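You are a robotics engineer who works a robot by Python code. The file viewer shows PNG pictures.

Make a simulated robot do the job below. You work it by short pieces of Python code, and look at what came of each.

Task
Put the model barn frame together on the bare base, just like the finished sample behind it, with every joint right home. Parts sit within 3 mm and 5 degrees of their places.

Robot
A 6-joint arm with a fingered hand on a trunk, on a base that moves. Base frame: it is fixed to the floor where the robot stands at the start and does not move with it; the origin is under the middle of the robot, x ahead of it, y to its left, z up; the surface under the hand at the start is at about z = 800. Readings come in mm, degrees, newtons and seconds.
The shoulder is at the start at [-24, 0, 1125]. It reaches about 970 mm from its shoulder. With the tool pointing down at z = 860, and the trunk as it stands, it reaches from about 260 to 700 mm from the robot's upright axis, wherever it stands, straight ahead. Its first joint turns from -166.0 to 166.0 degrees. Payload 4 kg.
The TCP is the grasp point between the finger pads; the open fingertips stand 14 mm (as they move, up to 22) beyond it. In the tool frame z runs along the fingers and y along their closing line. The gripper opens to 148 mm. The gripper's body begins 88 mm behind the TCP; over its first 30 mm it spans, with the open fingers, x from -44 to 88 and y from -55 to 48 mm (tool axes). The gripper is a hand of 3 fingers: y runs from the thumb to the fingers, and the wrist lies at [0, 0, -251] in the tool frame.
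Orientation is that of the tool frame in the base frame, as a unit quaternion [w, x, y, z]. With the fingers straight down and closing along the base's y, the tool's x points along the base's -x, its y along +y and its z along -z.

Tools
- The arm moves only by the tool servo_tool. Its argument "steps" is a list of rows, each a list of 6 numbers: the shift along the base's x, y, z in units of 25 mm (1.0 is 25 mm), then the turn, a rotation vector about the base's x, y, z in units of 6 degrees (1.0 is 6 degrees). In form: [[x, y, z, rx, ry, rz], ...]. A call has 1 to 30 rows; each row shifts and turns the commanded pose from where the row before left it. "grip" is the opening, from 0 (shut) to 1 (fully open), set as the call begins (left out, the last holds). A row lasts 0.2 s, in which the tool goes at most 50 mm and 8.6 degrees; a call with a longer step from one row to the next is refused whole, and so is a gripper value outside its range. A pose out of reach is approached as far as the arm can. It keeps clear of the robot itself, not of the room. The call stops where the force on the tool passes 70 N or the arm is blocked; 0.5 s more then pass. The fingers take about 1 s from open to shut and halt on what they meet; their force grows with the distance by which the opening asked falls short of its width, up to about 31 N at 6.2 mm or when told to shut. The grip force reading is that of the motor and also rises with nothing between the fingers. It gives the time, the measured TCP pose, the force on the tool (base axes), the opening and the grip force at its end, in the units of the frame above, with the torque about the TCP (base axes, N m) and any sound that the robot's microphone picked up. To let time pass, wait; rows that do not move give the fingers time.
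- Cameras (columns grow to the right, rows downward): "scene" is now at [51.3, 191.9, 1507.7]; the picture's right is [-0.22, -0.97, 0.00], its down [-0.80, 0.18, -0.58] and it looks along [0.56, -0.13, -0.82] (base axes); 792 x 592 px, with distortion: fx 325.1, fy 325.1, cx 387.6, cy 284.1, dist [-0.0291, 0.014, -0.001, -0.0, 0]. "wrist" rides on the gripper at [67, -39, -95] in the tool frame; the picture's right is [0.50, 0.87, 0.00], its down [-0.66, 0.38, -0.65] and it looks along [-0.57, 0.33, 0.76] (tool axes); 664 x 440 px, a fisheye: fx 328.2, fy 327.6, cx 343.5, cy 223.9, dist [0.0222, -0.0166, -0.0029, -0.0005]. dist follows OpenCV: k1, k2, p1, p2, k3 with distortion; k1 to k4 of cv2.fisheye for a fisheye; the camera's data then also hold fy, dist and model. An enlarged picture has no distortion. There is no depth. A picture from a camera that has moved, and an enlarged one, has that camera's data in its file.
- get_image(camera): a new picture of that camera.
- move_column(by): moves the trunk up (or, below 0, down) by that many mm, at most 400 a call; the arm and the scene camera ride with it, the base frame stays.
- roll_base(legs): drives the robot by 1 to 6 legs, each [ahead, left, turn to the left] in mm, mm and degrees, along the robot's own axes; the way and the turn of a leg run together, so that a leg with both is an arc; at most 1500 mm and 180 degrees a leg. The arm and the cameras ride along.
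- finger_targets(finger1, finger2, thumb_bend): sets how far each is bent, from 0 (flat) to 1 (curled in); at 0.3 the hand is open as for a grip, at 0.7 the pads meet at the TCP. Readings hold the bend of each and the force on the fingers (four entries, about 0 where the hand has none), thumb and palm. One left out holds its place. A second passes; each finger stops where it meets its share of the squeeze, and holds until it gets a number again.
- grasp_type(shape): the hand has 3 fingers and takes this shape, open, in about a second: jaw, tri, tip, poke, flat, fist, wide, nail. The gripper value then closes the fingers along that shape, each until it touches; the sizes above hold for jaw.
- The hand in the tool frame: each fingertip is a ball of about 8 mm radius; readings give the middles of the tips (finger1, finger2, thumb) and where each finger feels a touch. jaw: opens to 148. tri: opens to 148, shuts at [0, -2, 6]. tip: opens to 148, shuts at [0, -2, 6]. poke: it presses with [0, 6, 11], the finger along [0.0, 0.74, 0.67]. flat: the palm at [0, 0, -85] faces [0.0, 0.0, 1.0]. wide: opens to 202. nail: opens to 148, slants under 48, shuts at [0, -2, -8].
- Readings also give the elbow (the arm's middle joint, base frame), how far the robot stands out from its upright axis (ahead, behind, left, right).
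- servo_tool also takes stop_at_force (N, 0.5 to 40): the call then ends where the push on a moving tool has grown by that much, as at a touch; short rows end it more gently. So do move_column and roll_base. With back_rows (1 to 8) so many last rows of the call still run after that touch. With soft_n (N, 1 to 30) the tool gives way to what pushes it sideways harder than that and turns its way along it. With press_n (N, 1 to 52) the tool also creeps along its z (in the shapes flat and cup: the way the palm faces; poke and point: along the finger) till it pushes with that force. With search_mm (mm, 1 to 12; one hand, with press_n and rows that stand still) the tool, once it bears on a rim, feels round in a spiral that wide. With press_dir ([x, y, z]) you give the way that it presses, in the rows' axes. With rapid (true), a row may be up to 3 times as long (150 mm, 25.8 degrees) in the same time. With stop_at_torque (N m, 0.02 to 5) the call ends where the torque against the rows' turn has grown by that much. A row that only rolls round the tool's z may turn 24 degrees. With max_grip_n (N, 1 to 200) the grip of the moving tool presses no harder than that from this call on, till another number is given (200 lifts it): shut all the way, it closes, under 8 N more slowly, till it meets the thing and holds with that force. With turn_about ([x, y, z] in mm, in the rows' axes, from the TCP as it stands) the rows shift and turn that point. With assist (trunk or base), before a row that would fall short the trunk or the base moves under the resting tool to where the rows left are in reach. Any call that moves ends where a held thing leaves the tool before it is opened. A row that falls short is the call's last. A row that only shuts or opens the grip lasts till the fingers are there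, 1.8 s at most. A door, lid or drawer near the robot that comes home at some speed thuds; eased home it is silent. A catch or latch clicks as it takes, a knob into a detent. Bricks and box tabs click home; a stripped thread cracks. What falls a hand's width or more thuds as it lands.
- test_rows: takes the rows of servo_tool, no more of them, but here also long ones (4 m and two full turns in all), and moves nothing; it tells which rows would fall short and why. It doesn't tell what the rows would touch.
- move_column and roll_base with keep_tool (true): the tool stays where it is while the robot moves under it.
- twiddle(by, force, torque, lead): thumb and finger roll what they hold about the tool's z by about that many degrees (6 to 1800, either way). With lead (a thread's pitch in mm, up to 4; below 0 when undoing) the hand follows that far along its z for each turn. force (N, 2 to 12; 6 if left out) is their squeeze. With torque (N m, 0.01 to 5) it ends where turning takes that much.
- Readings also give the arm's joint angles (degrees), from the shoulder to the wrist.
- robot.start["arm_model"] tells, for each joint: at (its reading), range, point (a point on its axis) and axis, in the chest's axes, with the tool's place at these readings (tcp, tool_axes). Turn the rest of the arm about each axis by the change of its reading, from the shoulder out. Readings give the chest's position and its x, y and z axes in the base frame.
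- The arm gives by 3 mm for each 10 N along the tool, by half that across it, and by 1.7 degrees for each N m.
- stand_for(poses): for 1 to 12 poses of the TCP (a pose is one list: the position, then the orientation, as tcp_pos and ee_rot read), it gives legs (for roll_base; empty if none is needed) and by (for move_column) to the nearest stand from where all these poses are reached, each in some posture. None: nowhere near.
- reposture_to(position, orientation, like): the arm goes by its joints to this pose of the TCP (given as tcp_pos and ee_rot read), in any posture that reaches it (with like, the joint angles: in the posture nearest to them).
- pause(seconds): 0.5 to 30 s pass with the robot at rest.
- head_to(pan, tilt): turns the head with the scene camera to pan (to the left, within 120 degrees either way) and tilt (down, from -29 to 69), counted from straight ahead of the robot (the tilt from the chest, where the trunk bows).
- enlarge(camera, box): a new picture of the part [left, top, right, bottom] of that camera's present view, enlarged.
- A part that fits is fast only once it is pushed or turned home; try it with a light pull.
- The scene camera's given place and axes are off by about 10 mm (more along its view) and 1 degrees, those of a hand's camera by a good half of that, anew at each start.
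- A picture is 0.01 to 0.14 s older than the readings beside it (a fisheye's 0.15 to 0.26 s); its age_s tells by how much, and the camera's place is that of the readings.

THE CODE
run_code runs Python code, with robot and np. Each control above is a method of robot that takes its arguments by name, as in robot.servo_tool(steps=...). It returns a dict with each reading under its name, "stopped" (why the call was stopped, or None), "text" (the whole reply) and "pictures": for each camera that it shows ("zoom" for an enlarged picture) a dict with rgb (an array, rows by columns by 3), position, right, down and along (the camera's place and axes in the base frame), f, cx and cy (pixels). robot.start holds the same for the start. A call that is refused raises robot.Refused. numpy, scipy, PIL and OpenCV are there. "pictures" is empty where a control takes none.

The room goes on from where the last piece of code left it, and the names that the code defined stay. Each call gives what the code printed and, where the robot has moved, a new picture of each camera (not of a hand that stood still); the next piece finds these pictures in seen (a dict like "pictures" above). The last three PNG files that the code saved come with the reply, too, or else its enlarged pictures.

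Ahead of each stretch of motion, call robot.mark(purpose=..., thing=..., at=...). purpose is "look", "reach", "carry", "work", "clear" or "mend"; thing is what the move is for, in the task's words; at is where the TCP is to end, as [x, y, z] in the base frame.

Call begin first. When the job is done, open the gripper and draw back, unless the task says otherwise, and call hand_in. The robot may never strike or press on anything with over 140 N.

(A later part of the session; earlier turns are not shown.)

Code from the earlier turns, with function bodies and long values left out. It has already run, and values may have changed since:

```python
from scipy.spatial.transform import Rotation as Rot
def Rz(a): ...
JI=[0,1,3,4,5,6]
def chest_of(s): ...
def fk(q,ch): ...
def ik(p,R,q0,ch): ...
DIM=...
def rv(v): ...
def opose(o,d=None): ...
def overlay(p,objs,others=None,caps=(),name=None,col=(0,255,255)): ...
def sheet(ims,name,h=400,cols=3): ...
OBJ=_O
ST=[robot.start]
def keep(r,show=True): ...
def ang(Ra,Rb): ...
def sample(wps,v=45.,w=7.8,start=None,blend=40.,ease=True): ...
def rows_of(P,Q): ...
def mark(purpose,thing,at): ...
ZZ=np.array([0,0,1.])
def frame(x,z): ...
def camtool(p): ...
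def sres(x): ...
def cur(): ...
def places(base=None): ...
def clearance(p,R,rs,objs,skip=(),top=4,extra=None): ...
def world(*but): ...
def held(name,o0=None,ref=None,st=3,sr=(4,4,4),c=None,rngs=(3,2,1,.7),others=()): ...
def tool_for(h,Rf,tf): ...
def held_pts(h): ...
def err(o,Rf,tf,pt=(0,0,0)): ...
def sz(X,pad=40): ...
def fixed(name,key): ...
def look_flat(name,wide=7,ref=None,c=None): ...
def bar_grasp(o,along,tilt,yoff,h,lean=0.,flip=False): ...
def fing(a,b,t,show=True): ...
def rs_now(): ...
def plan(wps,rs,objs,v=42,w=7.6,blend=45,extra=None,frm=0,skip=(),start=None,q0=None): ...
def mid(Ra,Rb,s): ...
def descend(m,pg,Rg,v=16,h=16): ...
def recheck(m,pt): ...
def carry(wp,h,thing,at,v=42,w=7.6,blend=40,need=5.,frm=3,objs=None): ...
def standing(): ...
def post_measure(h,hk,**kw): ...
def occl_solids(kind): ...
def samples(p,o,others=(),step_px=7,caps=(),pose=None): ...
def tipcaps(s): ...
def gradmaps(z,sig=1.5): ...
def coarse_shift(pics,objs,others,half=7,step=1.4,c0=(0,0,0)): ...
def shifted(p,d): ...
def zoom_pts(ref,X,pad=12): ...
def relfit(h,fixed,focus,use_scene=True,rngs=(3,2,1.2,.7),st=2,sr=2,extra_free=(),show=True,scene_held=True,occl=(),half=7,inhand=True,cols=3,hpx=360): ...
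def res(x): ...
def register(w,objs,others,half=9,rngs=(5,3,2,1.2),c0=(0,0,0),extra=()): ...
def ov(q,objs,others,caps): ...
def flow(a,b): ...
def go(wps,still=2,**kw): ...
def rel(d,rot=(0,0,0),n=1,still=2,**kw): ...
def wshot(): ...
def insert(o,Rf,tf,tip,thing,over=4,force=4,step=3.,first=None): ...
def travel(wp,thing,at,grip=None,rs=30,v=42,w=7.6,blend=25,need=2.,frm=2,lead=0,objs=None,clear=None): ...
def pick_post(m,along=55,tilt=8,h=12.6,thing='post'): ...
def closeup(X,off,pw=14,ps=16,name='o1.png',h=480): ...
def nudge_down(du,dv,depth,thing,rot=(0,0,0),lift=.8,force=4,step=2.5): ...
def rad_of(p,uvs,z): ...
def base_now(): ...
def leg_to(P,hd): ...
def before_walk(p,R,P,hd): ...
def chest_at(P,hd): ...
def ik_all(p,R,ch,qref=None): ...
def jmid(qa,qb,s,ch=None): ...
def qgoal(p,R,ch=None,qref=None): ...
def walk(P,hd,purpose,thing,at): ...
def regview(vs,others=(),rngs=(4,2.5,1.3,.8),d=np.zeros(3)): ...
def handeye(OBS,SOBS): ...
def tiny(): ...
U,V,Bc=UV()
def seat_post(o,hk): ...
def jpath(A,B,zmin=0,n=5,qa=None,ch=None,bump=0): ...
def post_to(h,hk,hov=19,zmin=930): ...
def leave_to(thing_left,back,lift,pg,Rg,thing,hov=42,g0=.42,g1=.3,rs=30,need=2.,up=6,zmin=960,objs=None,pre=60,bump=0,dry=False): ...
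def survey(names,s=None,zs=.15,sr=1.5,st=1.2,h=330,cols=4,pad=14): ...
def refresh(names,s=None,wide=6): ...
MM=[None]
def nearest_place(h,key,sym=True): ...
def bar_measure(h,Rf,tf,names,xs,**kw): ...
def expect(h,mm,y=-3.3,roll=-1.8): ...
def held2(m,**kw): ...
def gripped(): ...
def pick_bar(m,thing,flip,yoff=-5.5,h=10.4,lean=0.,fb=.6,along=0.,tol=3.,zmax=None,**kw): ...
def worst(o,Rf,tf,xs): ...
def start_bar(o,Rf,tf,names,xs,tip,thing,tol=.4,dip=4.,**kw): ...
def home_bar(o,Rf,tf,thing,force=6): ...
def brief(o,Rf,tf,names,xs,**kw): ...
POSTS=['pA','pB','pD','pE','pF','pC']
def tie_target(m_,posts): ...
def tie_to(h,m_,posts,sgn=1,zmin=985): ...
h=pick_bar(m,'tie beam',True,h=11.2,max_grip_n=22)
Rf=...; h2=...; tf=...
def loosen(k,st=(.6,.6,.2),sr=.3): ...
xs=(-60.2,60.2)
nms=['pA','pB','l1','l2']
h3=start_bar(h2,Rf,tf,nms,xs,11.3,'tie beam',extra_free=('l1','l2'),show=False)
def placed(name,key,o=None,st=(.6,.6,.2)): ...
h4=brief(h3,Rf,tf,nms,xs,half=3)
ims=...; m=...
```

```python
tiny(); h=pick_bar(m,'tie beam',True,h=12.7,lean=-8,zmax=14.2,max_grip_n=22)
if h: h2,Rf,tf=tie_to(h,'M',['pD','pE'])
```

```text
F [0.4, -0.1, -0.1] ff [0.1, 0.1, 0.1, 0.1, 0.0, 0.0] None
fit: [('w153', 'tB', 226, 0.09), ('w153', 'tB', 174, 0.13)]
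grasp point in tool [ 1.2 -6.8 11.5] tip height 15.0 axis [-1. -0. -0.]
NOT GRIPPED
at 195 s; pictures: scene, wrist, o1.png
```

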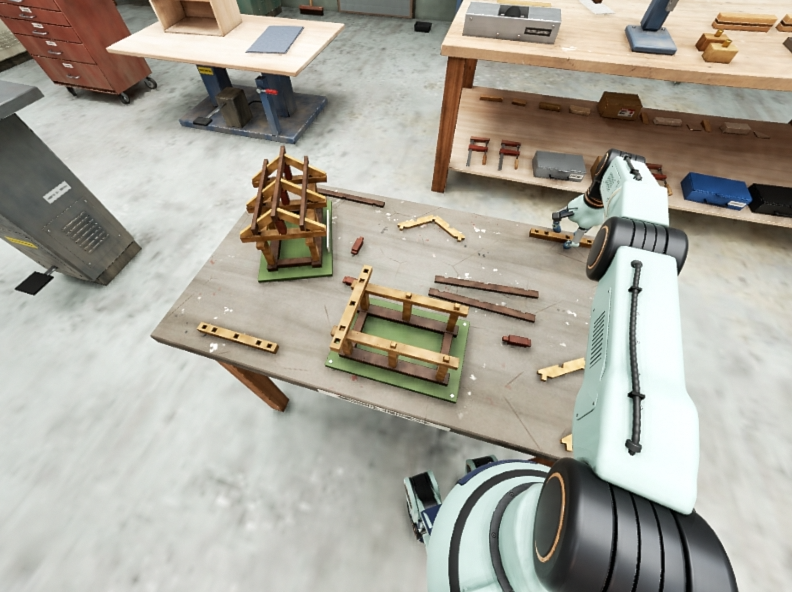

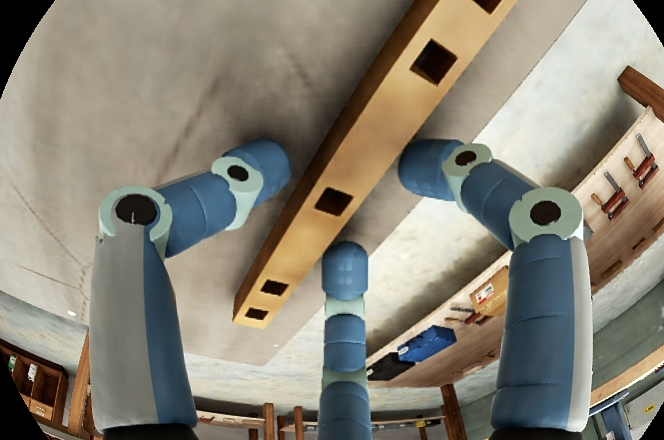

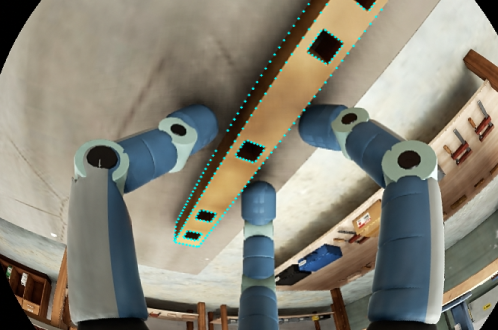

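```python
mark('reach','tie beam',cur()[0]-[0,0,1.6]); r=rel([0,0,-1.6],show=False); print(r['finger forces']); mm=recheck(MM[0],(0,0,0))
fing(.6,.6,.8)
if gripped():
    h=expect(mm,mm,roll=-1.); h2,Rf,tf=tie_to(h,'M',['pD','pE'])
```

```text
[0.1, 0.1, 0.0, 0.1, 0.0, 0.1]
fit: [('w154', 'tB', 227, 0.09), ('w154', 'tB', 175, 0.14)]
grasp point in tool [ 1.6 -6.9 10.1] tip height 13.6 axis [-1. -0. -0.]
F [1.5, 0.7, 2.0] {'bend': [0.6, 0.6, 0.66], 'finger forces': [8.5, 7.5, 0.0, 0.0, 15.1, 0.0], 'fingertips': [[23.0, 13.7, 7.0], [-22.9, 13.7, 5.3], [-0.2, -17.5, 7.3]], 'touch': [[22.3, 9.0, 5.1], [-22.8, 8.7, 6.5], [-0.8, -12.0, 6.6]]}
target off [0.09 0.28] span 120.26 120.43410549404469
{'err': 0.0, 'margin': [126.0, 42.0, 24.0, 153.0, 44.0, 26.0], 'maxstep': 10.0, 'n': 22, 'end': [-19.0, 15.0, 0.0, 120.0, -11.0, 43.0, 146.0]} 
  [('pD', (7.8, 'held', '65/65')), ('pE', (7.8, 'held', '65/65')), ('l1', (16.5, 'held', '65/65')), ('l2', (17.1, 'held', '65/65')), ('table', (36.0, 'held', '3/65'))]
F [-0.8, -0.1, 0.2] ff [7.8, 7.6, 0.0, 0.1, 15.3, 0.0] left [-3.  -0.4  1. ] None
  at -60.2 to go [  1.65  -0.26 -12.28]  at 60.2 to go [  1.61   0.82 -15.24]  turn [ 5.43 -1.39 -0.58]
at 202 s; pictures: scene, wrist, o1.png
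```

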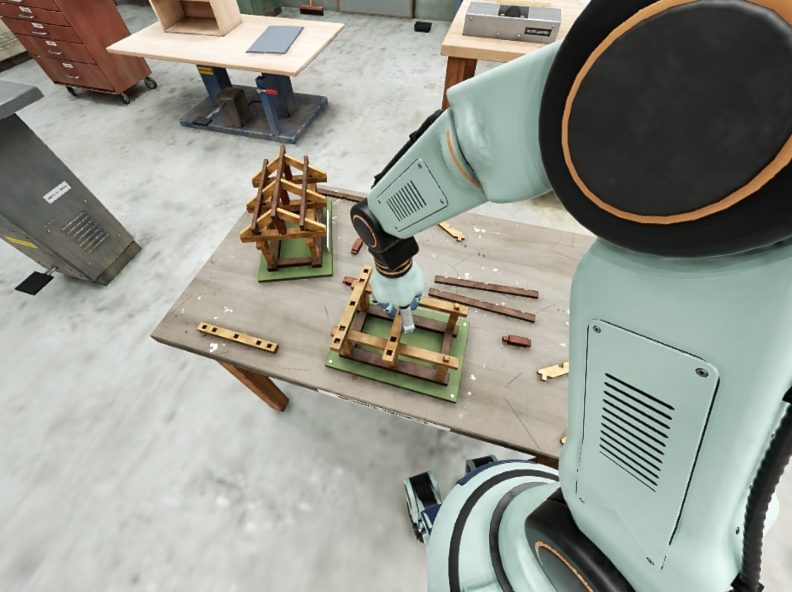

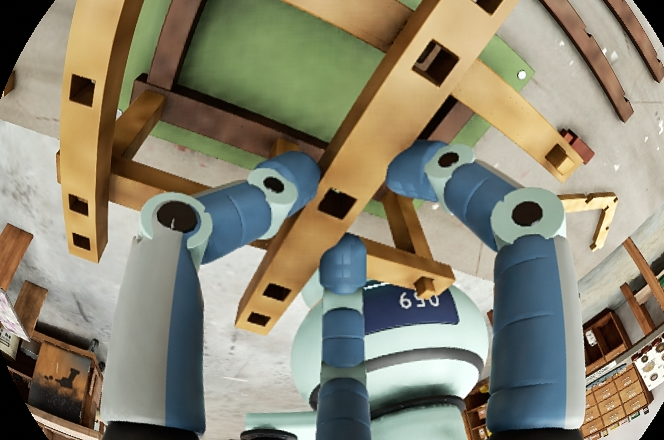

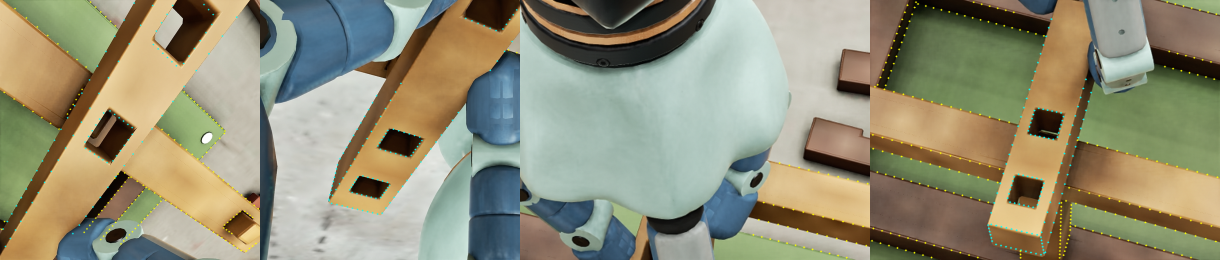

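```python
nms=['pD','pE','l1','l2']
h3=start_bar(h2,Rf,tf,nms,xs,11.3,'tie beam',extra_free=('l1','l2'),show=False); sheet([h3['ims'][i] for i in(0,1,-1)],'o1.png',h=260,cols=4)
```

```text
move [ 1.49 -0.4   0.39] [ 5.6   0.23 -0.58]
  at -60.2 to go [  0.36  -0.07 -15.76]  at 60.2 to go [  0.36  -0.7  -16.07]  turn [ 0.16 -0.15  0.3 ]
[-1.0, 0.4, 0.2] [-0.02, -0.01, -0.02] None
  at -60.2 to go [ 0.47  0.35 -7.97]  at 60.2 to go [ 0.47  0.47 -8.15]  turn [-0.14 -0.09 -0.06]
at 204 s; pictures: scene, wrist, o1.png
```

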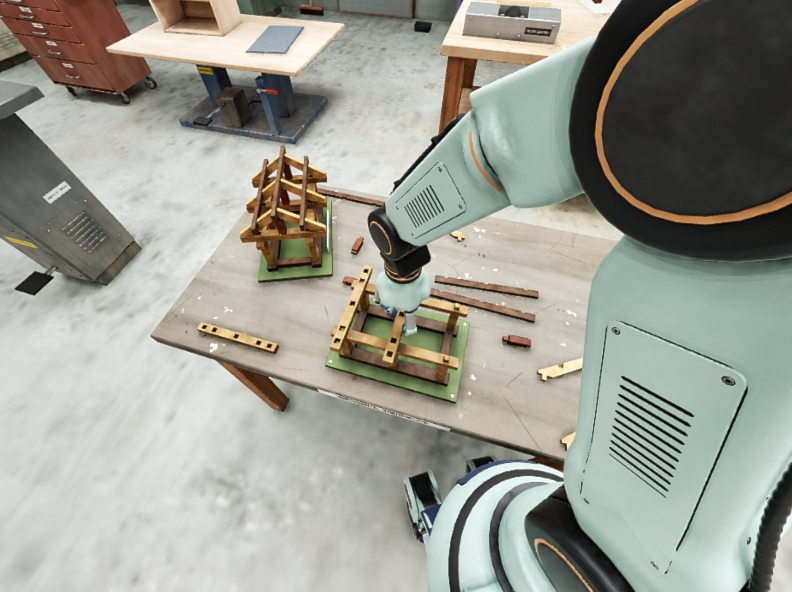

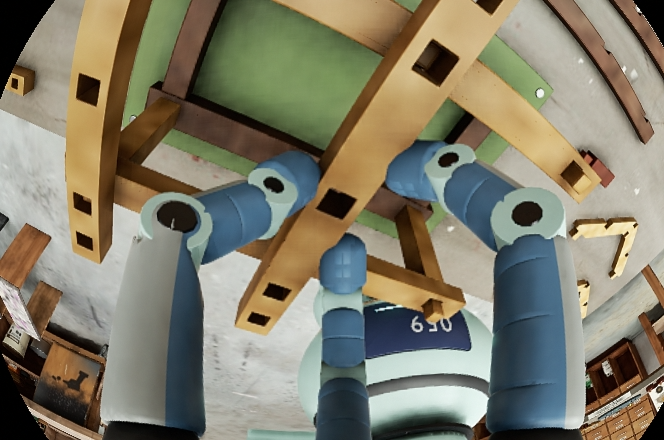

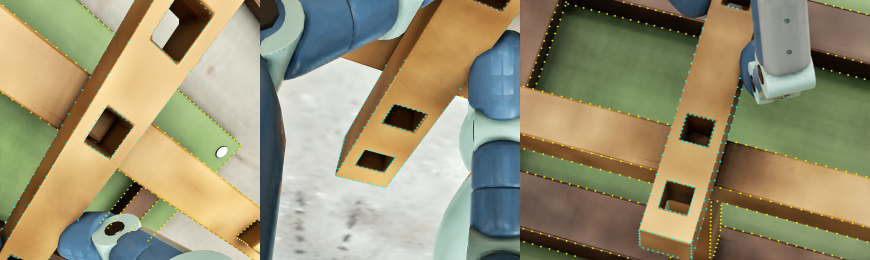

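```python
pl=places(); frame_=[pl[k] for k in pl if k.startswith('post') or k.startswith('plate')]
def king_tool(key,along,tilt,yoff=-6.5,ax=2.5):
    t=places()[key]['t']; a=np.radians(tilt); R=frame(ZZ*np.cos(a)+U*np.sin(a),U*np.cos(a)-ZZ*np.sin(a)); return t+ZZ*along-U*ax-R@[0,yoff,6],R
for tilt in(8,12,16,20):
    p,R=king_tool('kingM',29,tilt); print(tilt,clearance(p,R,[13,13,24],frame_+[pl['tieM'],pl['tieL']],top=3),clearance(p,R,[20,20,32],frame_+[pl['tieM']],top=2))
def rafter_grip(xc,rf,side=1):
    """tool pose in the rafter's frame; xc = x of the outer edge point between the two fingers"""
    d=DIM; al=np.arctan2(d['r_top']-d['r_eh'],d['r_e']-d['r_nx']); s=np.array([-np.cos(al),np.sin(al),0]); n=np.array([np.sin(al),np.cos(al),0])
    P=np.array([xc,d['r_eh']+(d['r_e']-xc)*np.tan(al),0]); R=np.c_[s,n,-ZZ]; p=P-n*(rf/2-6.3)+ZZ*(8.6-d['rt']/2+6)
    return p,R
for xc,rf in((48,25.4),(46,25.4),(44,27),(38,12),(35,16)):
    pr,Rr=rafter_grip(xc,rf); q=pl['rafterM']; p=q['t']+q['R']@pr; R=q['R']@Rr; rt=21.3+12.6-rf/2
    print(xc,(R[:,2]@np.c_[U,V,ZZ]).round(1),'grip',clearance(p,R,[rf,rf,rt],frame_+[pl['tieM'],pl['kingM'],pl['tieR']],top=4),'open',clearance(p,R,[rf+3,rf+3,rt+5],[pl['tieM'],pl['kingM']],top=2))
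tiny()
```

```text
8 [('plateN', (0.5, 'f2m')), ('tieM', (3.0, 'f2d')), ('postNM', (13.4, 'f2p'))] [('plateN', (-1.3, 'f2m')), ('tieM', (2.8, 'f2d'))]
12 [('tieM', (4.0, 'f2d')), ('plateN', (4.3, 'f2m')), ('postNM', (14.0, 'f2m'))] [('plateN', (2.6, 'f2m')), ('tieM', (3.3, 'f2d'))]
16 [('tieM', (5.1, 'f2d')), ('plateN', (8.4, 'f2m')), ('postNM', (14.8, 'f2m'))] [('tieM', (3.9, 'f2d')), ('plateN', (6.7, 'f2m'))]
20 [('tieM', (6.4, 'f2d')), ('plateN', (12.5, 'f2m')), ('postNM', (16.3, 'f2m'))] [('tieM', (4.6, 'f2d')), ('plateN', (10.8, 'f2m'))]
48 [-0.  1.  0.] grip [('tieR', (-7.4, 'palm')), ('tieM', (6.9, 'thd')), ('postFR', (11.1, 'palm')), ('kingM', (12.2, 'thd'))] open [('tieM', (3.4, 'thd')), ('kingM', (9.4, 'thd'))]
46 [-0.  1.  0.] grip [('tieR', (-6.1, 'palm')), ('tieM', (8.0, 'thd')), ('kingM', (10.2, 'thd')), ('postFR', (12.7, 'palm'))] open [('tieM', (4.7, 'thd')), ('kingM', (7.4, 'thd'))]
44 [-0.  1.  0.] grip [('tieR', (-5.4, 'palm')), ('kingM', (8.2, 'thd')), ('tieM', (9.2, 'thd')), ('postFR', (13.9, 'palm'))] open [('kingM', (5.5, 'thd')), ('tieM', (5.7, 'thd'))]
38 [-0.  1.  0.] grip [('kingM', (2.4, 'thd')), ('tieR', (4.9, 'palm')), ('tieM', (12.8, 'thd')), ('postFR', (23.1, 'palm'))] open [('kingM', (-0.3, 'thd')), ('tieM', (9.1, 'thd'))]
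35 [-0.  1.  0.] grip [('kingM', (-0.5, 'thd')), ('tieR', (5.3, 'palm')), ('tieM', (14.6, 'thd')), ('postFR', (24.6, 'palm'))] open [('kingM', (-3.0, 'thd')), ('tieM', (10.9, 'thd'))]
at 204 s; pictures: o1.png
```

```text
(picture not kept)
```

```python
def rafter_pick(o,xc=47,rf=25.4,dy=0.):
    R,t=opose(o); pr,Rr=rafter_grip(xc,rf); t=np.r_[t[:2],o.get('zt',DIM['zt'])+DIM['rt']/2]; return t+R@(pr+Rr[:,1]*dy),R@Rr
def rafter_tool(key,flip=False,xc=47,rf=25.4):
    q=places()[key]; Rq=q['R']@rv([0,180,0]) if flip else q['R']; pr,Rr=rafter_grip(xc,rf); return q['t']+Rq@pr,Rq@Rr
def show_ik(name,p,R,ch):
    L=ik_all(p,R,ch); print(name,(p@np.c_[U,V]).round(0),[(q[JI].round(0).astype(int).tolist(),round(mg)) for q,mg in L if mg>-8])
K=-45*U-190*V; chK=chest_at(K,35.)
show_ik('k3 here',*bar_grasp(OBJ['k3'],29,16,-9,12.6),chest_of(ST[0]))
for k in('k3','k2','k1'): show_ik(k,*bar_grasp(OBJ[k],29,16,-9,12.6),chK)
for k in('kingL','kingM','kingR'): show_ik(k,*king_tool(k,29,16),chK)
for k in('r2','r3'): show_ik(k,*rafter_pick(OBJ[k]),chK)
for k in('rafterM','rafterR'): show_ik(k,*rafter_tool(k),chK)
show_ik('tA',*bar_grasp(OBJ['tA'],0,0,-5,11,flip=True),chK)
ch3=chest_at(140*U-150*V,35.); show_ik('r1',*rafter_pick(OBJ['r1']),ch3); show_ik('rafterL',*rafter_tool('rafterL',True),ch3)
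print(clearance(*bar_grasp(OBJ['k2'],29,16,-9,12.6),[13,13,32],world('k2')+[pl['kingM']]),clearance(*bar_grasp(OBJ['k1'],29,16,-9,12.6),[13,13,32],world('k1')),clearance(*bar_grasp(OBJ['k3'],29,16,-9,12.6),[13,13,32],world('k3')))
print(clearance(*rafter_pick(OBJ['r2']),[26,26,28],world('r2')),clearance(*rafter_pick(OBJ['r3']),[26,26,28],world('r3')),clearance(*rafter_tool('rafterL',True),26,world()))
```

```text
k3 here [ 475. -413.] [([39, 33, 130, 55, 25, 113], 17), ([39, 33, 130, -125, -25, -67], 17)]
k3 [ 475. -413.] [([45, 56, 73, 23, 57, 134], 38), ([45, 56, 73, -157, -57, -46], 7)]
k2 [547.  34.] [([-7, 67, 44, -16, 70, 36], 42), ([-7, 67, 44, 164, -70, -144], 0)]
k1 [654.  69.] [([-4, 73, 31, -9, 54, -59], 29), ([-4, 73, 31, 171, -54, 121], -7)]
kingL [395. -38.] [([-16, 33, 145, -146, 80, -89], 2), ([-16, 33, 145, 34, -80, 91], 2)]
kingM [ 395. -144.] [([5, 33, 152, -167, 87, -86], -5), ([5, 33, 152, 13, -87, 94], -5)]
kingR [ 395. -249.] [([30, 34, 152, 168, 88, -89], -5), ([30, 34, 152, -12, -88, 91], -5)]
r2 [ 445. -598.] [([56, 61, 62, 8, 53, -4], 57)]
r3 [ 332. -644.] [([66, 55, 79, 10, 44, -25], 63), ([66, 55, 79, -170, -44, 155], -6)]
rafterM [ 446. -147.] [([38, 58, 87, 75, 104, -119], 11), ([39, 58, 87, -105, -104, 61], 11)]
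rafterR [ 446. -252.] [([48, 63, 74, 69, 111, -114], 4), ([48, 63, 74, -111, -111, 66], 4)]
tA [312. 241.] [([-30, 49, 84, -6, 41, 53], 63)]
r1 [ 815. -175.] [([20, 69, 38, 3, 65, 31], 36)]
rafterL [360. -22.] [([-38, 50, 109, -35, 105, -151], 10), ([-38, 50, 109, 145, -105, 29], 10)]
[('table', (1.2, 'f1tip')), ('StieR', (2.5, 'palm')), ('SpurlinF', (6.3, 'wrist')), ('SrafterR', (7.2, 'wrist'))] [('table', (1.2, 'f1tip')), ('StieR', (1.9, 'palm')), ('SrafterR', (4.2, 'palm')), ('Sbase', (27.0, 'f1m'))] [('table', (1.2, 'f1tip')), ('u1', (28.7, 'thd')), ('r2', (29.8, 'f1m')), ('u2', (91.2, 'thm'))]
[('table', (0.3, 'f1tip')), ('r3', (48.9, 'thd')), ('k3', (111.3, 'cam')), ('u1', (137.4, 'cam'))] [('table', (0.3, 'f1tip')), ('r2', (22.9, 'f1d')), ('k3', (196.8, 'cam')), ('u1', (239.0, 'f1m'))] [('tC', (3.9, 'thd')), ('pB', (26.4, 'thd')), ('l2', (26.9, 'thd')), ('l1', (58.5, 'thm'))]
at 204 s; pictures: none, as the robot has not moved
```

```python
show_ik('kingM here',*king_tool('kingM',29,16),chest_of(ST[0]))
home_bar(h3,Rf,tf,'tie beam'); h4=brief(h3,Rf,tf,nms,xs,half=3); ims=[h4['ims'][i] for i in(-1,)]
if abs((tf-h4['t'])[2])<2:
    placed('tB','tieM',h4)
    pg,Rg=bar_grasp(OBJ['k3'],28.5,16,-10.5,12.6)
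    if leave_to('tie beam',28,[0,0,15],pg,Rg,'king post',hov=40,g0=.36,g1=.12,zmin=985,pre=50,up=0):
        fing(.675,.675,.56); m=look_flat('k3',wide=6); ims+=[m['im']]
sheet(ims,'o1.png',h=260,cols=4)
```

```text
kingM here [ 395. -144.] [([-51, 36, 146, -101, 81, -85], 1), ([-51, 36, 146, 79, -81, 95], 1)]
[0.4, -0.2, 0.3] stopped in row 4: th
  at -60.2 to go [ 0.29 -0.1  -1.54]  at 60.2 to go [ 0.29  0.29 -1.21]  turn [ 0.92  0.16 -0.18]
{'err': 0.0, 'margin': [124.0, 91.0, 16.0, 118.0, 69.0, 30.0], 'maxstep': 7.0, 'n': 15, 'end': [40.0, 27.0, 0.0, 131.0, 46.0, 29.0, 122.0]} 
  [('tB', (16.6, 'f2tip', '0/41')), ('k3', (25.8, 'f1tip', '41/41')), ('pE', (35.5, 'f2tip', '0/41')), ('pC', (35.8, 'f1tip', '12/41')), ('pD', (36.6, 'f1tip', '0/41'))]
F [1.1, -0.3, 0.2] left [-3.8  0.7  1.4] None q [39.4, 27.0, 0.0, 130.5, 45.7, 28.7, 123.0]
F [0.5, -0.1, 0.2] {'bend': [0.67, 0.67, 0.56], 'finger forces': [0.1, 0.0, 0.0, 0.0, 0.0, 0.0], 'fingertips': [[12.3, 7.1, 6.1], [-11.4, 7.1, 5.6], [-0.2, -34.3, 6.4]], 'touch': None}
fit: [('w163', 'k3', 137, 0.12)]
k3 shift [ 2.6 -0.2 -0.2] table 799.5
at 212 s; pictures: scene, wrist, o1.png
```

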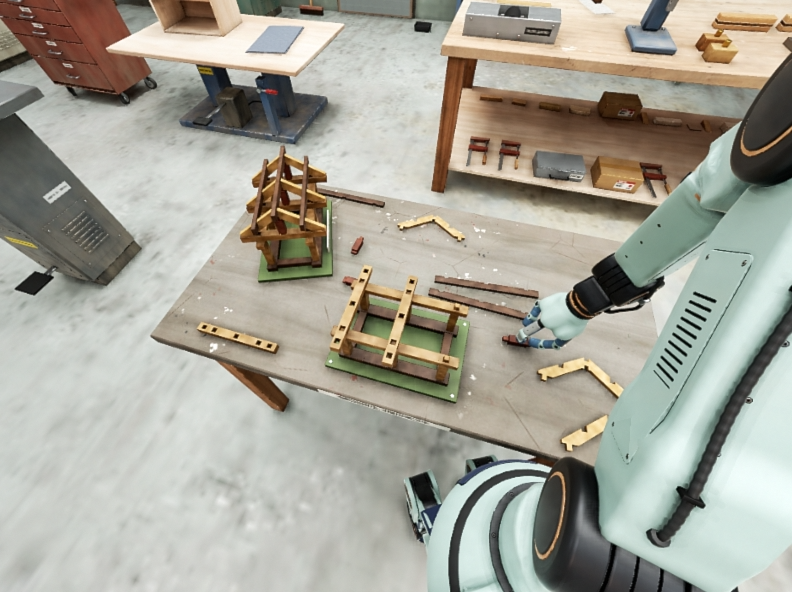

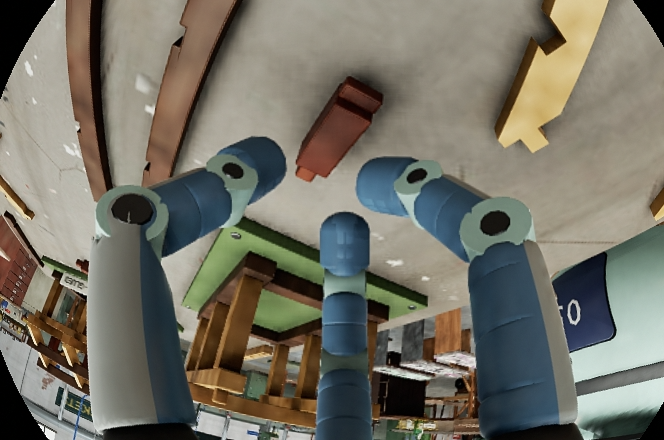

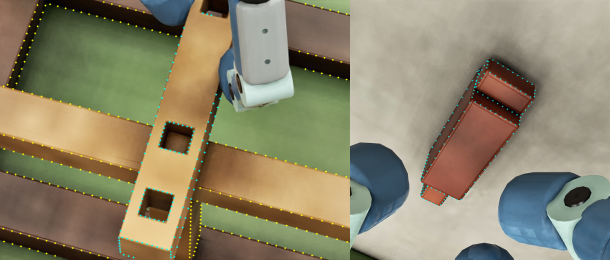

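```python
def pick_king(m,along=28.5,tilt=16,h=12.7,lean=0.,yoff=-11.5):
    pg,Rg=bar_grasp(m,along,tilt,yoff,h,lean=lean); mark('reach','king post',pg); p0,R0=cur()
    r=go([(pg+[0,0,18],Rg),(pg,Rg)],v=14,blend=8,show=False,max_grip_n=18); print('ff',r['finger forces'],r['stopped'])
    mm=recheck(m,(along,0,0)); p,R=cur(); Ht=[(p+R@np.array(T))[2]-mm['zt'] for T in ST[0]['fingertips']]; print('tip heights',np.round(Ht,1)); MM[0]=mm
    if Ht[0]>10.2: rel([0,0,9.2-Ht[0]],show=False); mm=recheck(mm,(along,0,0)); MM[0]=mm
    if abs(mm['g'][1]-yoff)<2.5 and abs(mm['g'][0])<3.5:
        fing(None,None,.8)
        if gripped(): return expect(mm,mm,y=-8,roll=0)
    sheet([mm['im']],'o1.png',h=330); print('NOT GRIPPED')
tiny(); h=pick_king(m)
if h:
    p0,R0=cur(); K1=40*U-420*V; chK=chest_at(K1,45.)
    Rk=places()['kingM']['R']; tk=places()['kingM']['t']; Rk=max([Rk,Rk@rv([180,0,0])],key=lambda R:tool_for(h,R,tk)[1][:,2]@U); pi_,Ri=tool_for(h,Rk,tk); show_ik('kingM',pi_,Ri,chK); show_ik('kingM+40',pi_+[0,0,40],Ri,chK)
```

```text
ff [0.1, 0.0, 0.0, 0.0, 0.1, 0.0] None
fit: [('w164', 'k3', 128, 0.1)]
grasp point in tool [  1.9 -13.2  11.6] tip height 14.6 axis [ 0.96 -0.   -0.28]
tip heights [11.1 18.1 14.3]
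fit: [('w165', 'k3', 126, 0.08)]
grasp point in tool [  1.2 -13.    9.1] tip height 12.1 axis [ 0.96 -0.   -0.28]
F [-1.1, 0.4, 2.1] {'bend': [0.67, 0.67, 0.64], 'finger forces': [5.7, 6.1, 0.0, 0.1, 10.5, 0.1], 'fingertips': [[12.3, 7.1, 6.1], [-11.4, 7.1, 5.6], [0.2, -22.1, 7.2]], 'touch': [[12.3, 2.1, 7.2], [-12.1, 1.5, 5.6], [0.3, -16.2, 7.2]]}
kingM [ 393. -145.] [([-35, 35, 138, -116, 77, -93], 9), ([-35, 35, 138, 65, -77, 87], 9)]
kingM+40 [ 393. -145.] [([-36, 27, 139, -114, 75, -99], 8), ([-36, 27, 139, 66, -75, 81], 8)]
at 215 s; pictures: scene, wrist, o1.png
```

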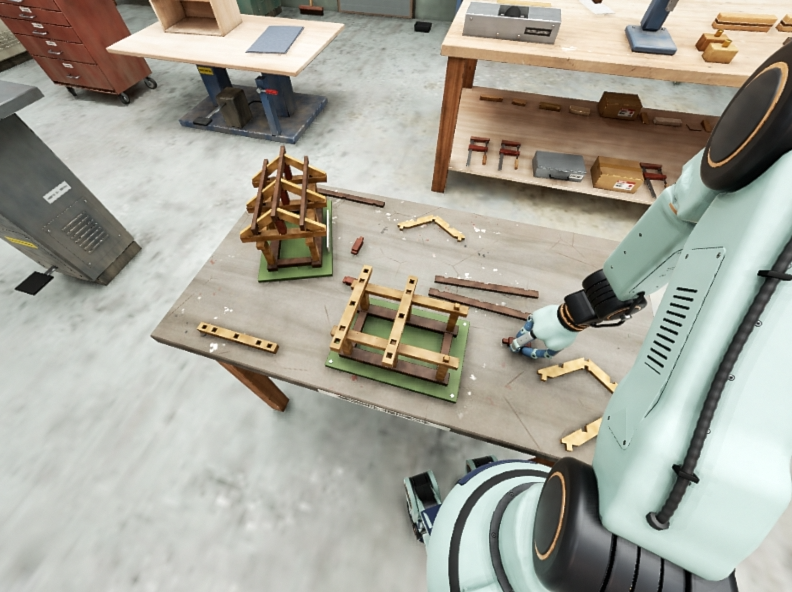

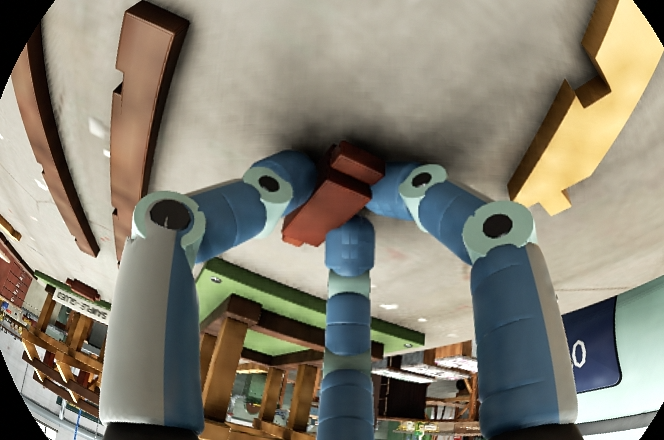

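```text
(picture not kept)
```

```python
def inhand(h,st=3,sr=5):
    w=wshot(); p,R=camtool(w); o=dict(h); o['R']=R@h['Rt']; o['t']=p+R@h['tt']; g=held(h['name'],o,w,st,(sr,)*3,rngs=(4,3,2,1.2,.7)); print('in hand',g['tt'].round(1),'axis',g['Rt'][:,0].round(3),'turned',round(ang(g['Rt'],h['Rt']),1)); g['im']=overlay(g['pic'],[g],caps=w['caps']); g.pop('off',None); return g
def king_target(h,key,tie):
    q=places()[key]; T=OBJ[tie]; tk=np.r_[T['t'][:2],q['t'][2]]; Rk=Rz(np.degrees(np.arctan2(T['R'][1,0],T['R'][0,0]))-OBJ['base']['xyw'][2])@q['R']
    return max([Rk,Rk@rv([180,0,0])],key=lambda R:tool_for(h,R,tk)[1][:,2]@U),tk
def king_measure(h,Rk,tk,tie,**kw):
    o=relfit(h,['base',tie,'l1','l2'],[[tk,tk+[0,0,22]]],occl=standing(),extra_free=(tie,),**kw); tk[:2]=OBJ[tie]['t'][:2]; err(o,Rk,tk,(-12.8,0,0)); sheet([o['ims'][0],o['ims'][1],o['ims'][-1]],'o1.png',h=300); return o
mark('carry','king post',pi_)
go([(p0+[0,0,110],R0)],v=35,show=False); h1=inhand(h)
walk(K1,45.,'carry','king post',pi_)
Rk,tk=king_target(h1,'kingM','tB'); pi_,Ri=tool_for(h1,Rk,tk); print('tilt',np.degrees(np.arcsin(-Ri[2,2])),clearance(pi_,Ri,[20,20,32],world('k3')))
wp=jpath(cur(),(pi_+[0,0,55]-U*8,Ri),1015,n=6)+[(pi_+[0,0,20],Ri)]
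qs,inf,c=plan(wp,rs_now(),world('k3'),extra=held_pts(h1))
P,Q=sample(wp,42,7.6,None,40); rows=rows_of(P,Q); print(len(rows),robot.test_rows(steps=rows[:30])['text'][:400]); sheet([h1['im']],'o1.png',h=250)
```

```text
fit: [('w166', 'k3', 99, 0.12)]
in hand [-25.9  -8.2  16. ] axis [ 0.97 -0.04 -0.26] turned 4.2
stand (u,v) [  35. -423.] heading 45.1 stopped None t 218.1
tilt 14.941921047863305 [('l2', (2.9, 'f2m')), ('tB', (4.5, 'f2d')), ('pE', (19.1, 'f2m')), ('pF', (52.8, 'f2m'))]
{'err': 0.0, 'margin': [123.0, 85.0, 5.0, 43.0, 37.0, -97.0], 'maxstep': 27.0, 'n': 19, 'end': [-34.0, 32.0, 0.0, 141.0, -121.0, 78.0, 269.0]} 
  [('tB', (7.2, 'held', '51/51')), ('l2', (24.6, 'f2m', '51/51')), ('pE', (28.2, 'f2m', '51/51')), ('pC', (47.4, 'held', '31/51')), ('l1', (51.9, 'held', '51/51'))]
19 would fall short: row 8, 9, 10, 11, 12, 13, 14, 15, 16, 17, 18 (row 8: joint 6 at its end (1 is at the shoulder); short by 19.0 mm and 7.0 degrees; another posture of the arm reaches the last pose; with assist the robot looks for a place from which the rows are in reach)
fingertips at the last pose, as now bent (base frame): [[428.0, -28.0, 998.0], [422.0, -30.0, 975.0], [417.0, -1.0, 987.0]]
at 218 s; pictures: scene, wrist, o1.png
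```

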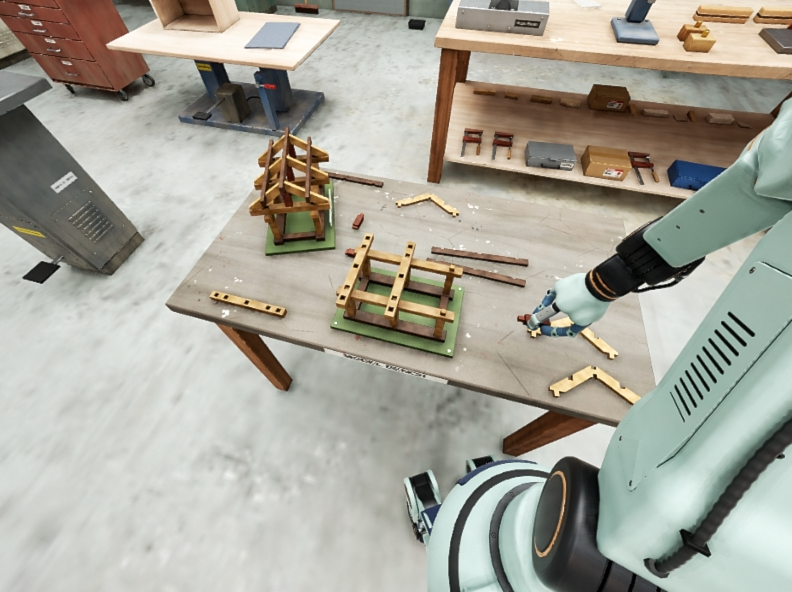

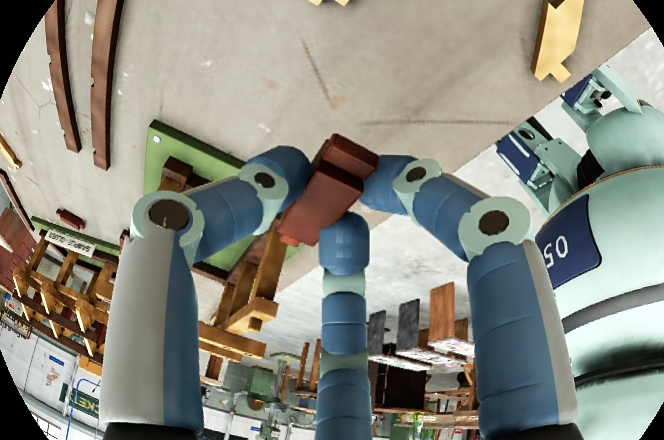

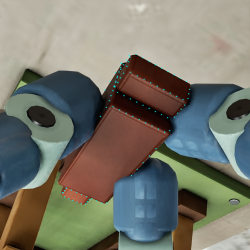

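```python
def jrows(qs_,tail=(),v=42,w=7.6,ch=None):
    """rows along a smoothed joint polyline that starts at the present joints; then on through the poses of tail"""
    ch=ch or chest_of(ST[0]); p0,R0=cur(); qa=ik(p0,R0,ST[0]['joint angles'],ch)[0]; L=[qa]+[np.array(q,float) for q in qs_]
    for p,R in tail: L.append(ik(p,R,L[-1],ch)[0])
    A=np.concatenate([a+(b-a)*(np.arange(n)/n)[:,None] for a,b in zip(L,L[1:]) for n in [max(2,int(np.abs(b-a).max()*3))]]+[L[-1][None]]); B=A.copy()
    for i in range(len(A)): k=int(min(14,i,len(A)-1-i)); B[i]=A[i-k:i+k+1].mean(0)
    F=[fk(q,ch) for q in B]; P=np.array([f[0] for f in F]); Q=Rot.from_matrix([f[1] for f in F])
    ds=np.maximum.reduce([np.linalg.norm(np.diff(P,axis=0),axis=1)/v,np.degrees((Q[1:]*Q[:-1].inv()).magnitude())/w,np.abs(np.diff(B,axis=0)).max(1)/12]); s=np.r_[0,np.cumsum(ds+1e-9)]; T=s[-1]
    n=int(np.ceil(T+1.8)); wt=np.ones(n); wt[0]=.45; wt[1]=.8; wt[-1]=.3; wt[-2]=.65; u=np.r_[0,np.cumsum(wt)]/wt.sum()*T
    qq=np.stack([np.interp(u,s,B[:,k]) for k in range(7)],1); G=[fk(q,ch) for q in qq]; Pr=np.array([f[0] for f in G]); Qr=Rot.from_matrix([f[1] for f in G])
    return rows_of(Pr,Qr),(P[::3],Q[::3]),qq
def poses_clear(PQ,rs,objs,extra=None,frm=0):
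    best={}; P,Q=PQ
    for i,(p,R) in enumerate(zip(P,Q.as_matrix())):
        if i<frm: continue
        for k,(dv,n) in clearance(p,R,rs,objs,(),6,extra):
            if k not in best or dv<best[k][0]: best[k]=(dv,n,'%d/%d'%(i,len(P)-1))
    return sorted(best.items(),key=lambda kv:kv[1][0])[:4]
def run_rows(rows,**kw):
    rows=rows+[[0.]*6]*2; k=int(np.ceil(len(rows)/30)); n=int(np.ceil(len(rows)/k))
    for i in range(0,len(rows),n):
        r=keep(robot.servo_tool(steps=rows[i:i+n],**kw),False)
        if r['stopped']: break
    print('F',r['force'],'ff',r['finger forces'],r['stopped'],'q',r['joint angles'],'t',r['time_s']); return r
def tested(rows):
    t=robot.test_rows(steps=rows[:30])['text'].split('\n')[0]; print(len(rows),'rows:',t[:300]); return t.startswith('every')
chn=chest_of(ST[0]); qa=np.array(ST[0]['joint angles']); qb=qgoal(pi_+[0,0,55]-U*8,Ri); print(qa,qb)
rows,PQ,qq=jrows([qb],[(pi_+[0,0,21],Ri)]); print(poses_clear(PQ,rs_now(),world('k3'),held_pts(h1)),PQ[0][::6].round(0).tolist()); ok=tested(rows); tiny()
```

```text
[ 40.7  16.2   0.  131.   35.6  37.1 133.9] [-35.79  25.03   0.   142.55  61.94 -75.89  84.3 ]
[('l1', (-15.2, 'thd', '62/119')), ('pC', (-12.7, 'thtip', '69/119')), ('tB', (8.2, 'held', '119/119')), ('pF', (12.4, 'f2p', '78/119'))] [[482.0, -315.0, 927.0], [491.0, -298.0, 917.0], [499.0, -281.0, 908.0], [505.0, -264.0, 902.0], [511.0, -246.0, 897.0], [515.0, -229.0, 893.0], [517.0, -212.0, 892.0], [518.0, -194.0, 892.0], [518.0, -177.0, 894.0], [517.0, -161.0, 898.0], [513.0, -145.0, 903.0], [509.0, -129.0, 911.0], [502.0, -113.0, 920.0], [494.0, -98.0, 931.0], [484.0, -84.0, 943.0], [473.0, -71.0, 957.0], [459.0, -58.0, 972.0], [444.0, -47.0, 989.0], [427.0, -36.0, 1008.0], [417.0, -29.0, 1010.0]]
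19 rows: every row is in reach
at 218 s; pictures: scene, wrist, o1.png
```

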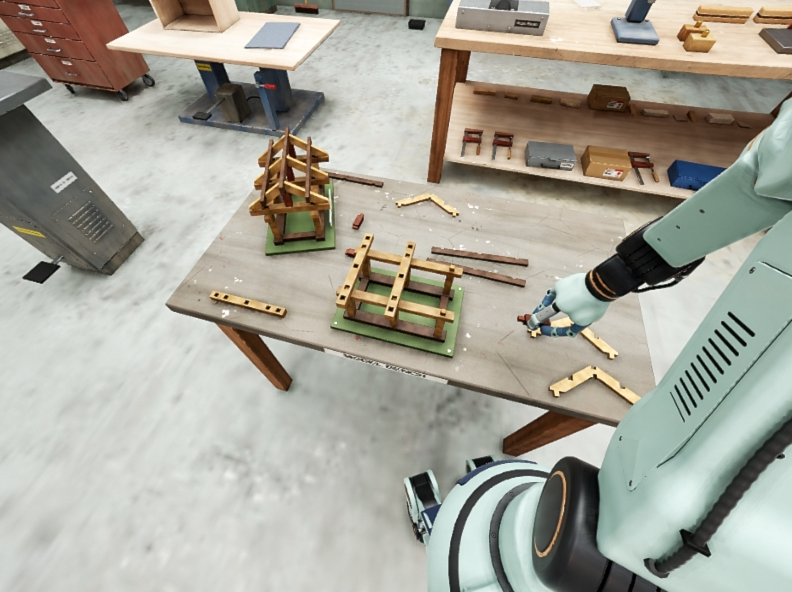

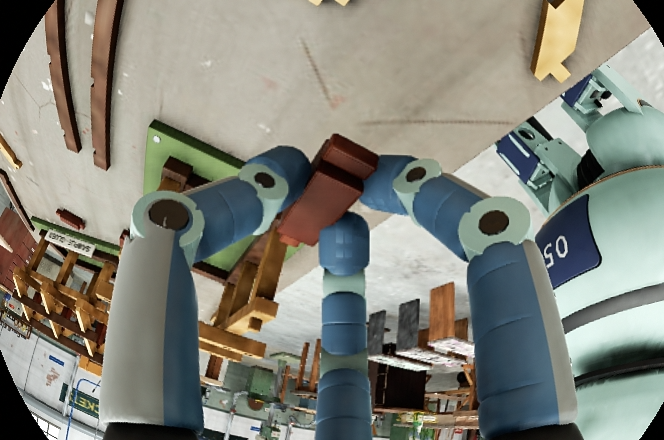

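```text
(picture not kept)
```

```python
import inspect
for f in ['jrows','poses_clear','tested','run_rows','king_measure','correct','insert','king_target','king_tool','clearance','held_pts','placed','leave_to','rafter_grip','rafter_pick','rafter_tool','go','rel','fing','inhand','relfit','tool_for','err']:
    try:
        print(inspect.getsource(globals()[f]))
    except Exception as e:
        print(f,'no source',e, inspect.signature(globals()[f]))
tiny()
```

```text
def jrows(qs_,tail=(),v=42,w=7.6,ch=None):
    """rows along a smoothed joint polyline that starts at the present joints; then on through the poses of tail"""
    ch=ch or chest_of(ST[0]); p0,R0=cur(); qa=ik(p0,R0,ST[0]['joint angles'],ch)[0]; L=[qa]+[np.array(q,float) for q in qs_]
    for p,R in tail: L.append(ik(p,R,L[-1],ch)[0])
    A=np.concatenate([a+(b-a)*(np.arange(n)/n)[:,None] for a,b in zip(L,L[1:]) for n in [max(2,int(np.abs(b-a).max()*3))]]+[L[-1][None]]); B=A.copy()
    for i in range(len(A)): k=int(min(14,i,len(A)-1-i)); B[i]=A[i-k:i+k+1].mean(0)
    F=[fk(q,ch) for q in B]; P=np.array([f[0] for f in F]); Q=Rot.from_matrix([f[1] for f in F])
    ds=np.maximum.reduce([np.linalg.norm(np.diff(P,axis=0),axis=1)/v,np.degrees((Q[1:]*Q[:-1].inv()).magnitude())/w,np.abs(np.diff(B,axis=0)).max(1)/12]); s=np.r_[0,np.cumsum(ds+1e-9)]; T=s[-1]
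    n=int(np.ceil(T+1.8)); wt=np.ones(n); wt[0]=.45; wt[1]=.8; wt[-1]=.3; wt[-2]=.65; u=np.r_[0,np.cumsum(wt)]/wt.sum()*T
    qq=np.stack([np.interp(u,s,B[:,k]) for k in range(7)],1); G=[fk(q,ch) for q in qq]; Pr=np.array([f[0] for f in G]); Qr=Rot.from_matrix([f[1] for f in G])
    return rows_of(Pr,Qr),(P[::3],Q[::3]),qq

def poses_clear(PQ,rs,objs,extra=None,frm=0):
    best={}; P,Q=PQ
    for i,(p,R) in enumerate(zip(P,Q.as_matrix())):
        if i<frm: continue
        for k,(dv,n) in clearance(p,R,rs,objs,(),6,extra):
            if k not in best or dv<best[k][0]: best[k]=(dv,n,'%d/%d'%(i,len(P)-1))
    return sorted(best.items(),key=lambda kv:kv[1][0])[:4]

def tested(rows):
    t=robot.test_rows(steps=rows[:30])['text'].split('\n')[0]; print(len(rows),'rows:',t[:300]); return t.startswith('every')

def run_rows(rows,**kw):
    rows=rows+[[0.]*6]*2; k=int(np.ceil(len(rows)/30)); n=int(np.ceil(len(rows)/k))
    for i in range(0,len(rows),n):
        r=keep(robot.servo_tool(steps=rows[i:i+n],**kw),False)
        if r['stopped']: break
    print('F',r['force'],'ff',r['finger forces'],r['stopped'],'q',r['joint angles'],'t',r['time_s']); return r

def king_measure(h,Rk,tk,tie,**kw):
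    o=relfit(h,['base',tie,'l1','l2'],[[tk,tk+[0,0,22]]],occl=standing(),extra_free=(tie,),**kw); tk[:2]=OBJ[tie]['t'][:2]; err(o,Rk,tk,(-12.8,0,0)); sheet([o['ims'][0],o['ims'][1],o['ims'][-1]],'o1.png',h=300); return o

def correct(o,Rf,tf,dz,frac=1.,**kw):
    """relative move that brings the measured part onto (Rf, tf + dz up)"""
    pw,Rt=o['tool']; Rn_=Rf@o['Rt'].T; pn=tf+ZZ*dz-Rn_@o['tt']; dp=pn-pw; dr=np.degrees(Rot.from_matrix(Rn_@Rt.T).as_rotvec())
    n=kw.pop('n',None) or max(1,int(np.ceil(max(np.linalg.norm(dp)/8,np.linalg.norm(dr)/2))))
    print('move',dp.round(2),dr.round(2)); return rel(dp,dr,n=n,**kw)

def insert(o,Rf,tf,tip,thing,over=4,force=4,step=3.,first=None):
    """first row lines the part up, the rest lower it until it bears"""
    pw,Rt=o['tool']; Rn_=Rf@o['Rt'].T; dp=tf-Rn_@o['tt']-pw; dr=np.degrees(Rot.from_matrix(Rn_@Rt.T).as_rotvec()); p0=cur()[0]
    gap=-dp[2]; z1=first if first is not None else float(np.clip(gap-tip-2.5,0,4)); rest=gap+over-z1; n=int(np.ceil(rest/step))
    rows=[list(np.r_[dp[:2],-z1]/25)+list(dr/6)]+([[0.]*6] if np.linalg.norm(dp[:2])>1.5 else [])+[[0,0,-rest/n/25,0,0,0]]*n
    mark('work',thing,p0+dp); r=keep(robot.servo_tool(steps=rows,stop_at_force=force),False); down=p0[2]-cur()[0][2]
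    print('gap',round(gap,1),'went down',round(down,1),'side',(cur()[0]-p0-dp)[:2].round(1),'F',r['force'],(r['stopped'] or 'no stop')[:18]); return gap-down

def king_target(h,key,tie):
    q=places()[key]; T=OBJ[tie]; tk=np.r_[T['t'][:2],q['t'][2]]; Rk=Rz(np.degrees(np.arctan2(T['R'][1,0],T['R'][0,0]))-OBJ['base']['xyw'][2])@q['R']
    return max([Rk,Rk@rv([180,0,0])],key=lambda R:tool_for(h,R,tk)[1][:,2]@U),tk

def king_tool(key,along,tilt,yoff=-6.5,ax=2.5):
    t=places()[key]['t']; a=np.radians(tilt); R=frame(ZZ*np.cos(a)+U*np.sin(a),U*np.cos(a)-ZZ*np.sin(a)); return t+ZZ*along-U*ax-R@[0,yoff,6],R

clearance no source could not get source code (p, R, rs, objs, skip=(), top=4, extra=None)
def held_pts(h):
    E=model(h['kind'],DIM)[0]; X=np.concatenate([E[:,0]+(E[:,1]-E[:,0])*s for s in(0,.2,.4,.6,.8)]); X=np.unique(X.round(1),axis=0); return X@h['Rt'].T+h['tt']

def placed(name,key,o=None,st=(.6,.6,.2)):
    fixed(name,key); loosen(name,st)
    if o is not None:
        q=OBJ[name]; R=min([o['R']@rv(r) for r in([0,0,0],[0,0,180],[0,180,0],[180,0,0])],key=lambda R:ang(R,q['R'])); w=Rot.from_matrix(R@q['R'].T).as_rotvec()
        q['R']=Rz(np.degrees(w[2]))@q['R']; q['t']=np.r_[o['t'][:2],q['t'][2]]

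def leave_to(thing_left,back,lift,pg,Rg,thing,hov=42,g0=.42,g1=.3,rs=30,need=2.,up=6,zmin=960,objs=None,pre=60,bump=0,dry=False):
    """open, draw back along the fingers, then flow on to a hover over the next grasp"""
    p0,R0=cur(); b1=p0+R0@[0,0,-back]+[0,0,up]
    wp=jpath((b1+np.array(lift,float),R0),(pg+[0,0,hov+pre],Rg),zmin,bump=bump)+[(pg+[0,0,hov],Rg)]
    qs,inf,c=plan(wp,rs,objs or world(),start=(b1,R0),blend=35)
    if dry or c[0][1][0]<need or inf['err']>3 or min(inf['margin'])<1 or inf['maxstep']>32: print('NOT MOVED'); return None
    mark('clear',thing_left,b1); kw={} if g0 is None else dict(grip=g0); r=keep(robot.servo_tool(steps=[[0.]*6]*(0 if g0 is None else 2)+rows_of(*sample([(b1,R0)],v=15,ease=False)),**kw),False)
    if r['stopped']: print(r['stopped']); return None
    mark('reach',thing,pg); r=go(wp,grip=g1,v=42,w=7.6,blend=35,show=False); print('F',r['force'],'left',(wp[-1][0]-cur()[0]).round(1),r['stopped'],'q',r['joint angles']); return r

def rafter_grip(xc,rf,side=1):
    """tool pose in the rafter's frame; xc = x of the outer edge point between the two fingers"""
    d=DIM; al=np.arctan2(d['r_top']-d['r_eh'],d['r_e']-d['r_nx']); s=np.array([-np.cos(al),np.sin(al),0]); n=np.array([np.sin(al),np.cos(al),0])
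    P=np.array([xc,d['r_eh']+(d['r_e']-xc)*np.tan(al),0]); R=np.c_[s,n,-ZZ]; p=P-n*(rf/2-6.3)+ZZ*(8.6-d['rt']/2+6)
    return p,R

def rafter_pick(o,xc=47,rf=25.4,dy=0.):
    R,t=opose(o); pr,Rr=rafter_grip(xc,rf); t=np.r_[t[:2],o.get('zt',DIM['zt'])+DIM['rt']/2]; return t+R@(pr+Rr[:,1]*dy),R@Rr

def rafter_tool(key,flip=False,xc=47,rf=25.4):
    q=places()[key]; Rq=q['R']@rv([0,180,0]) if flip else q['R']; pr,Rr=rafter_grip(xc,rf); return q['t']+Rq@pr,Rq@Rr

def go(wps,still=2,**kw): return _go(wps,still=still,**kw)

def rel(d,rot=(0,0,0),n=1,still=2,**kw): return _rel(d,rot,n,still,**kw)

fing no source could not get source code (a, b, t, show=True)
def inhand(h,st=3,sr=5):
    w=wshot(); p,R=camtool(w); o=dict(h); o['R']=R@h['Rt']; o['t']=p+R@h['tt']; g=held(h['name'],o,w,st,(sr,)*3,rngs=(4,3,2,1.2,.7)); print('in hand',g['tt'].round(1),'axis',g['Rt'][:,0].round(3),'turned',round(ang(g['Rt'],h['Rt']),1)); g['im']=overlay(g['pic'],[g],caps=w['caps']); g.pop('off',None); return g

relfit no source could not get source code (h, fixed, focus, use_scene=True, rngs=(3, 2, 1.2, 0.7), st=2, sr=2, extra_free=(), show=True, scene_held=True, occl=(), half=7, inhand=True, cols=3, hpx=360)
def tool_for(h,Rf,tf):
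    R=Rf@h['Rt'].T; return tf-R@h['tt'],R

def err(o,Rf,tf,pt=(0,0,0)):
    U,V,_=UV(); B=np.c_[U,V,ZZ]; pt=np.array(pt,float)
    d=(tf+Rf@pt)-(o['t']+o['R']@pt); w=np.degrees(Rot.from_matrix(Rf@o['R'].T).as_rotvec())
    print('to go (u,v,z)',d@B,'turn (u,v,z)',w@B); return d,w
at 218 s; pictures: o1.png
```

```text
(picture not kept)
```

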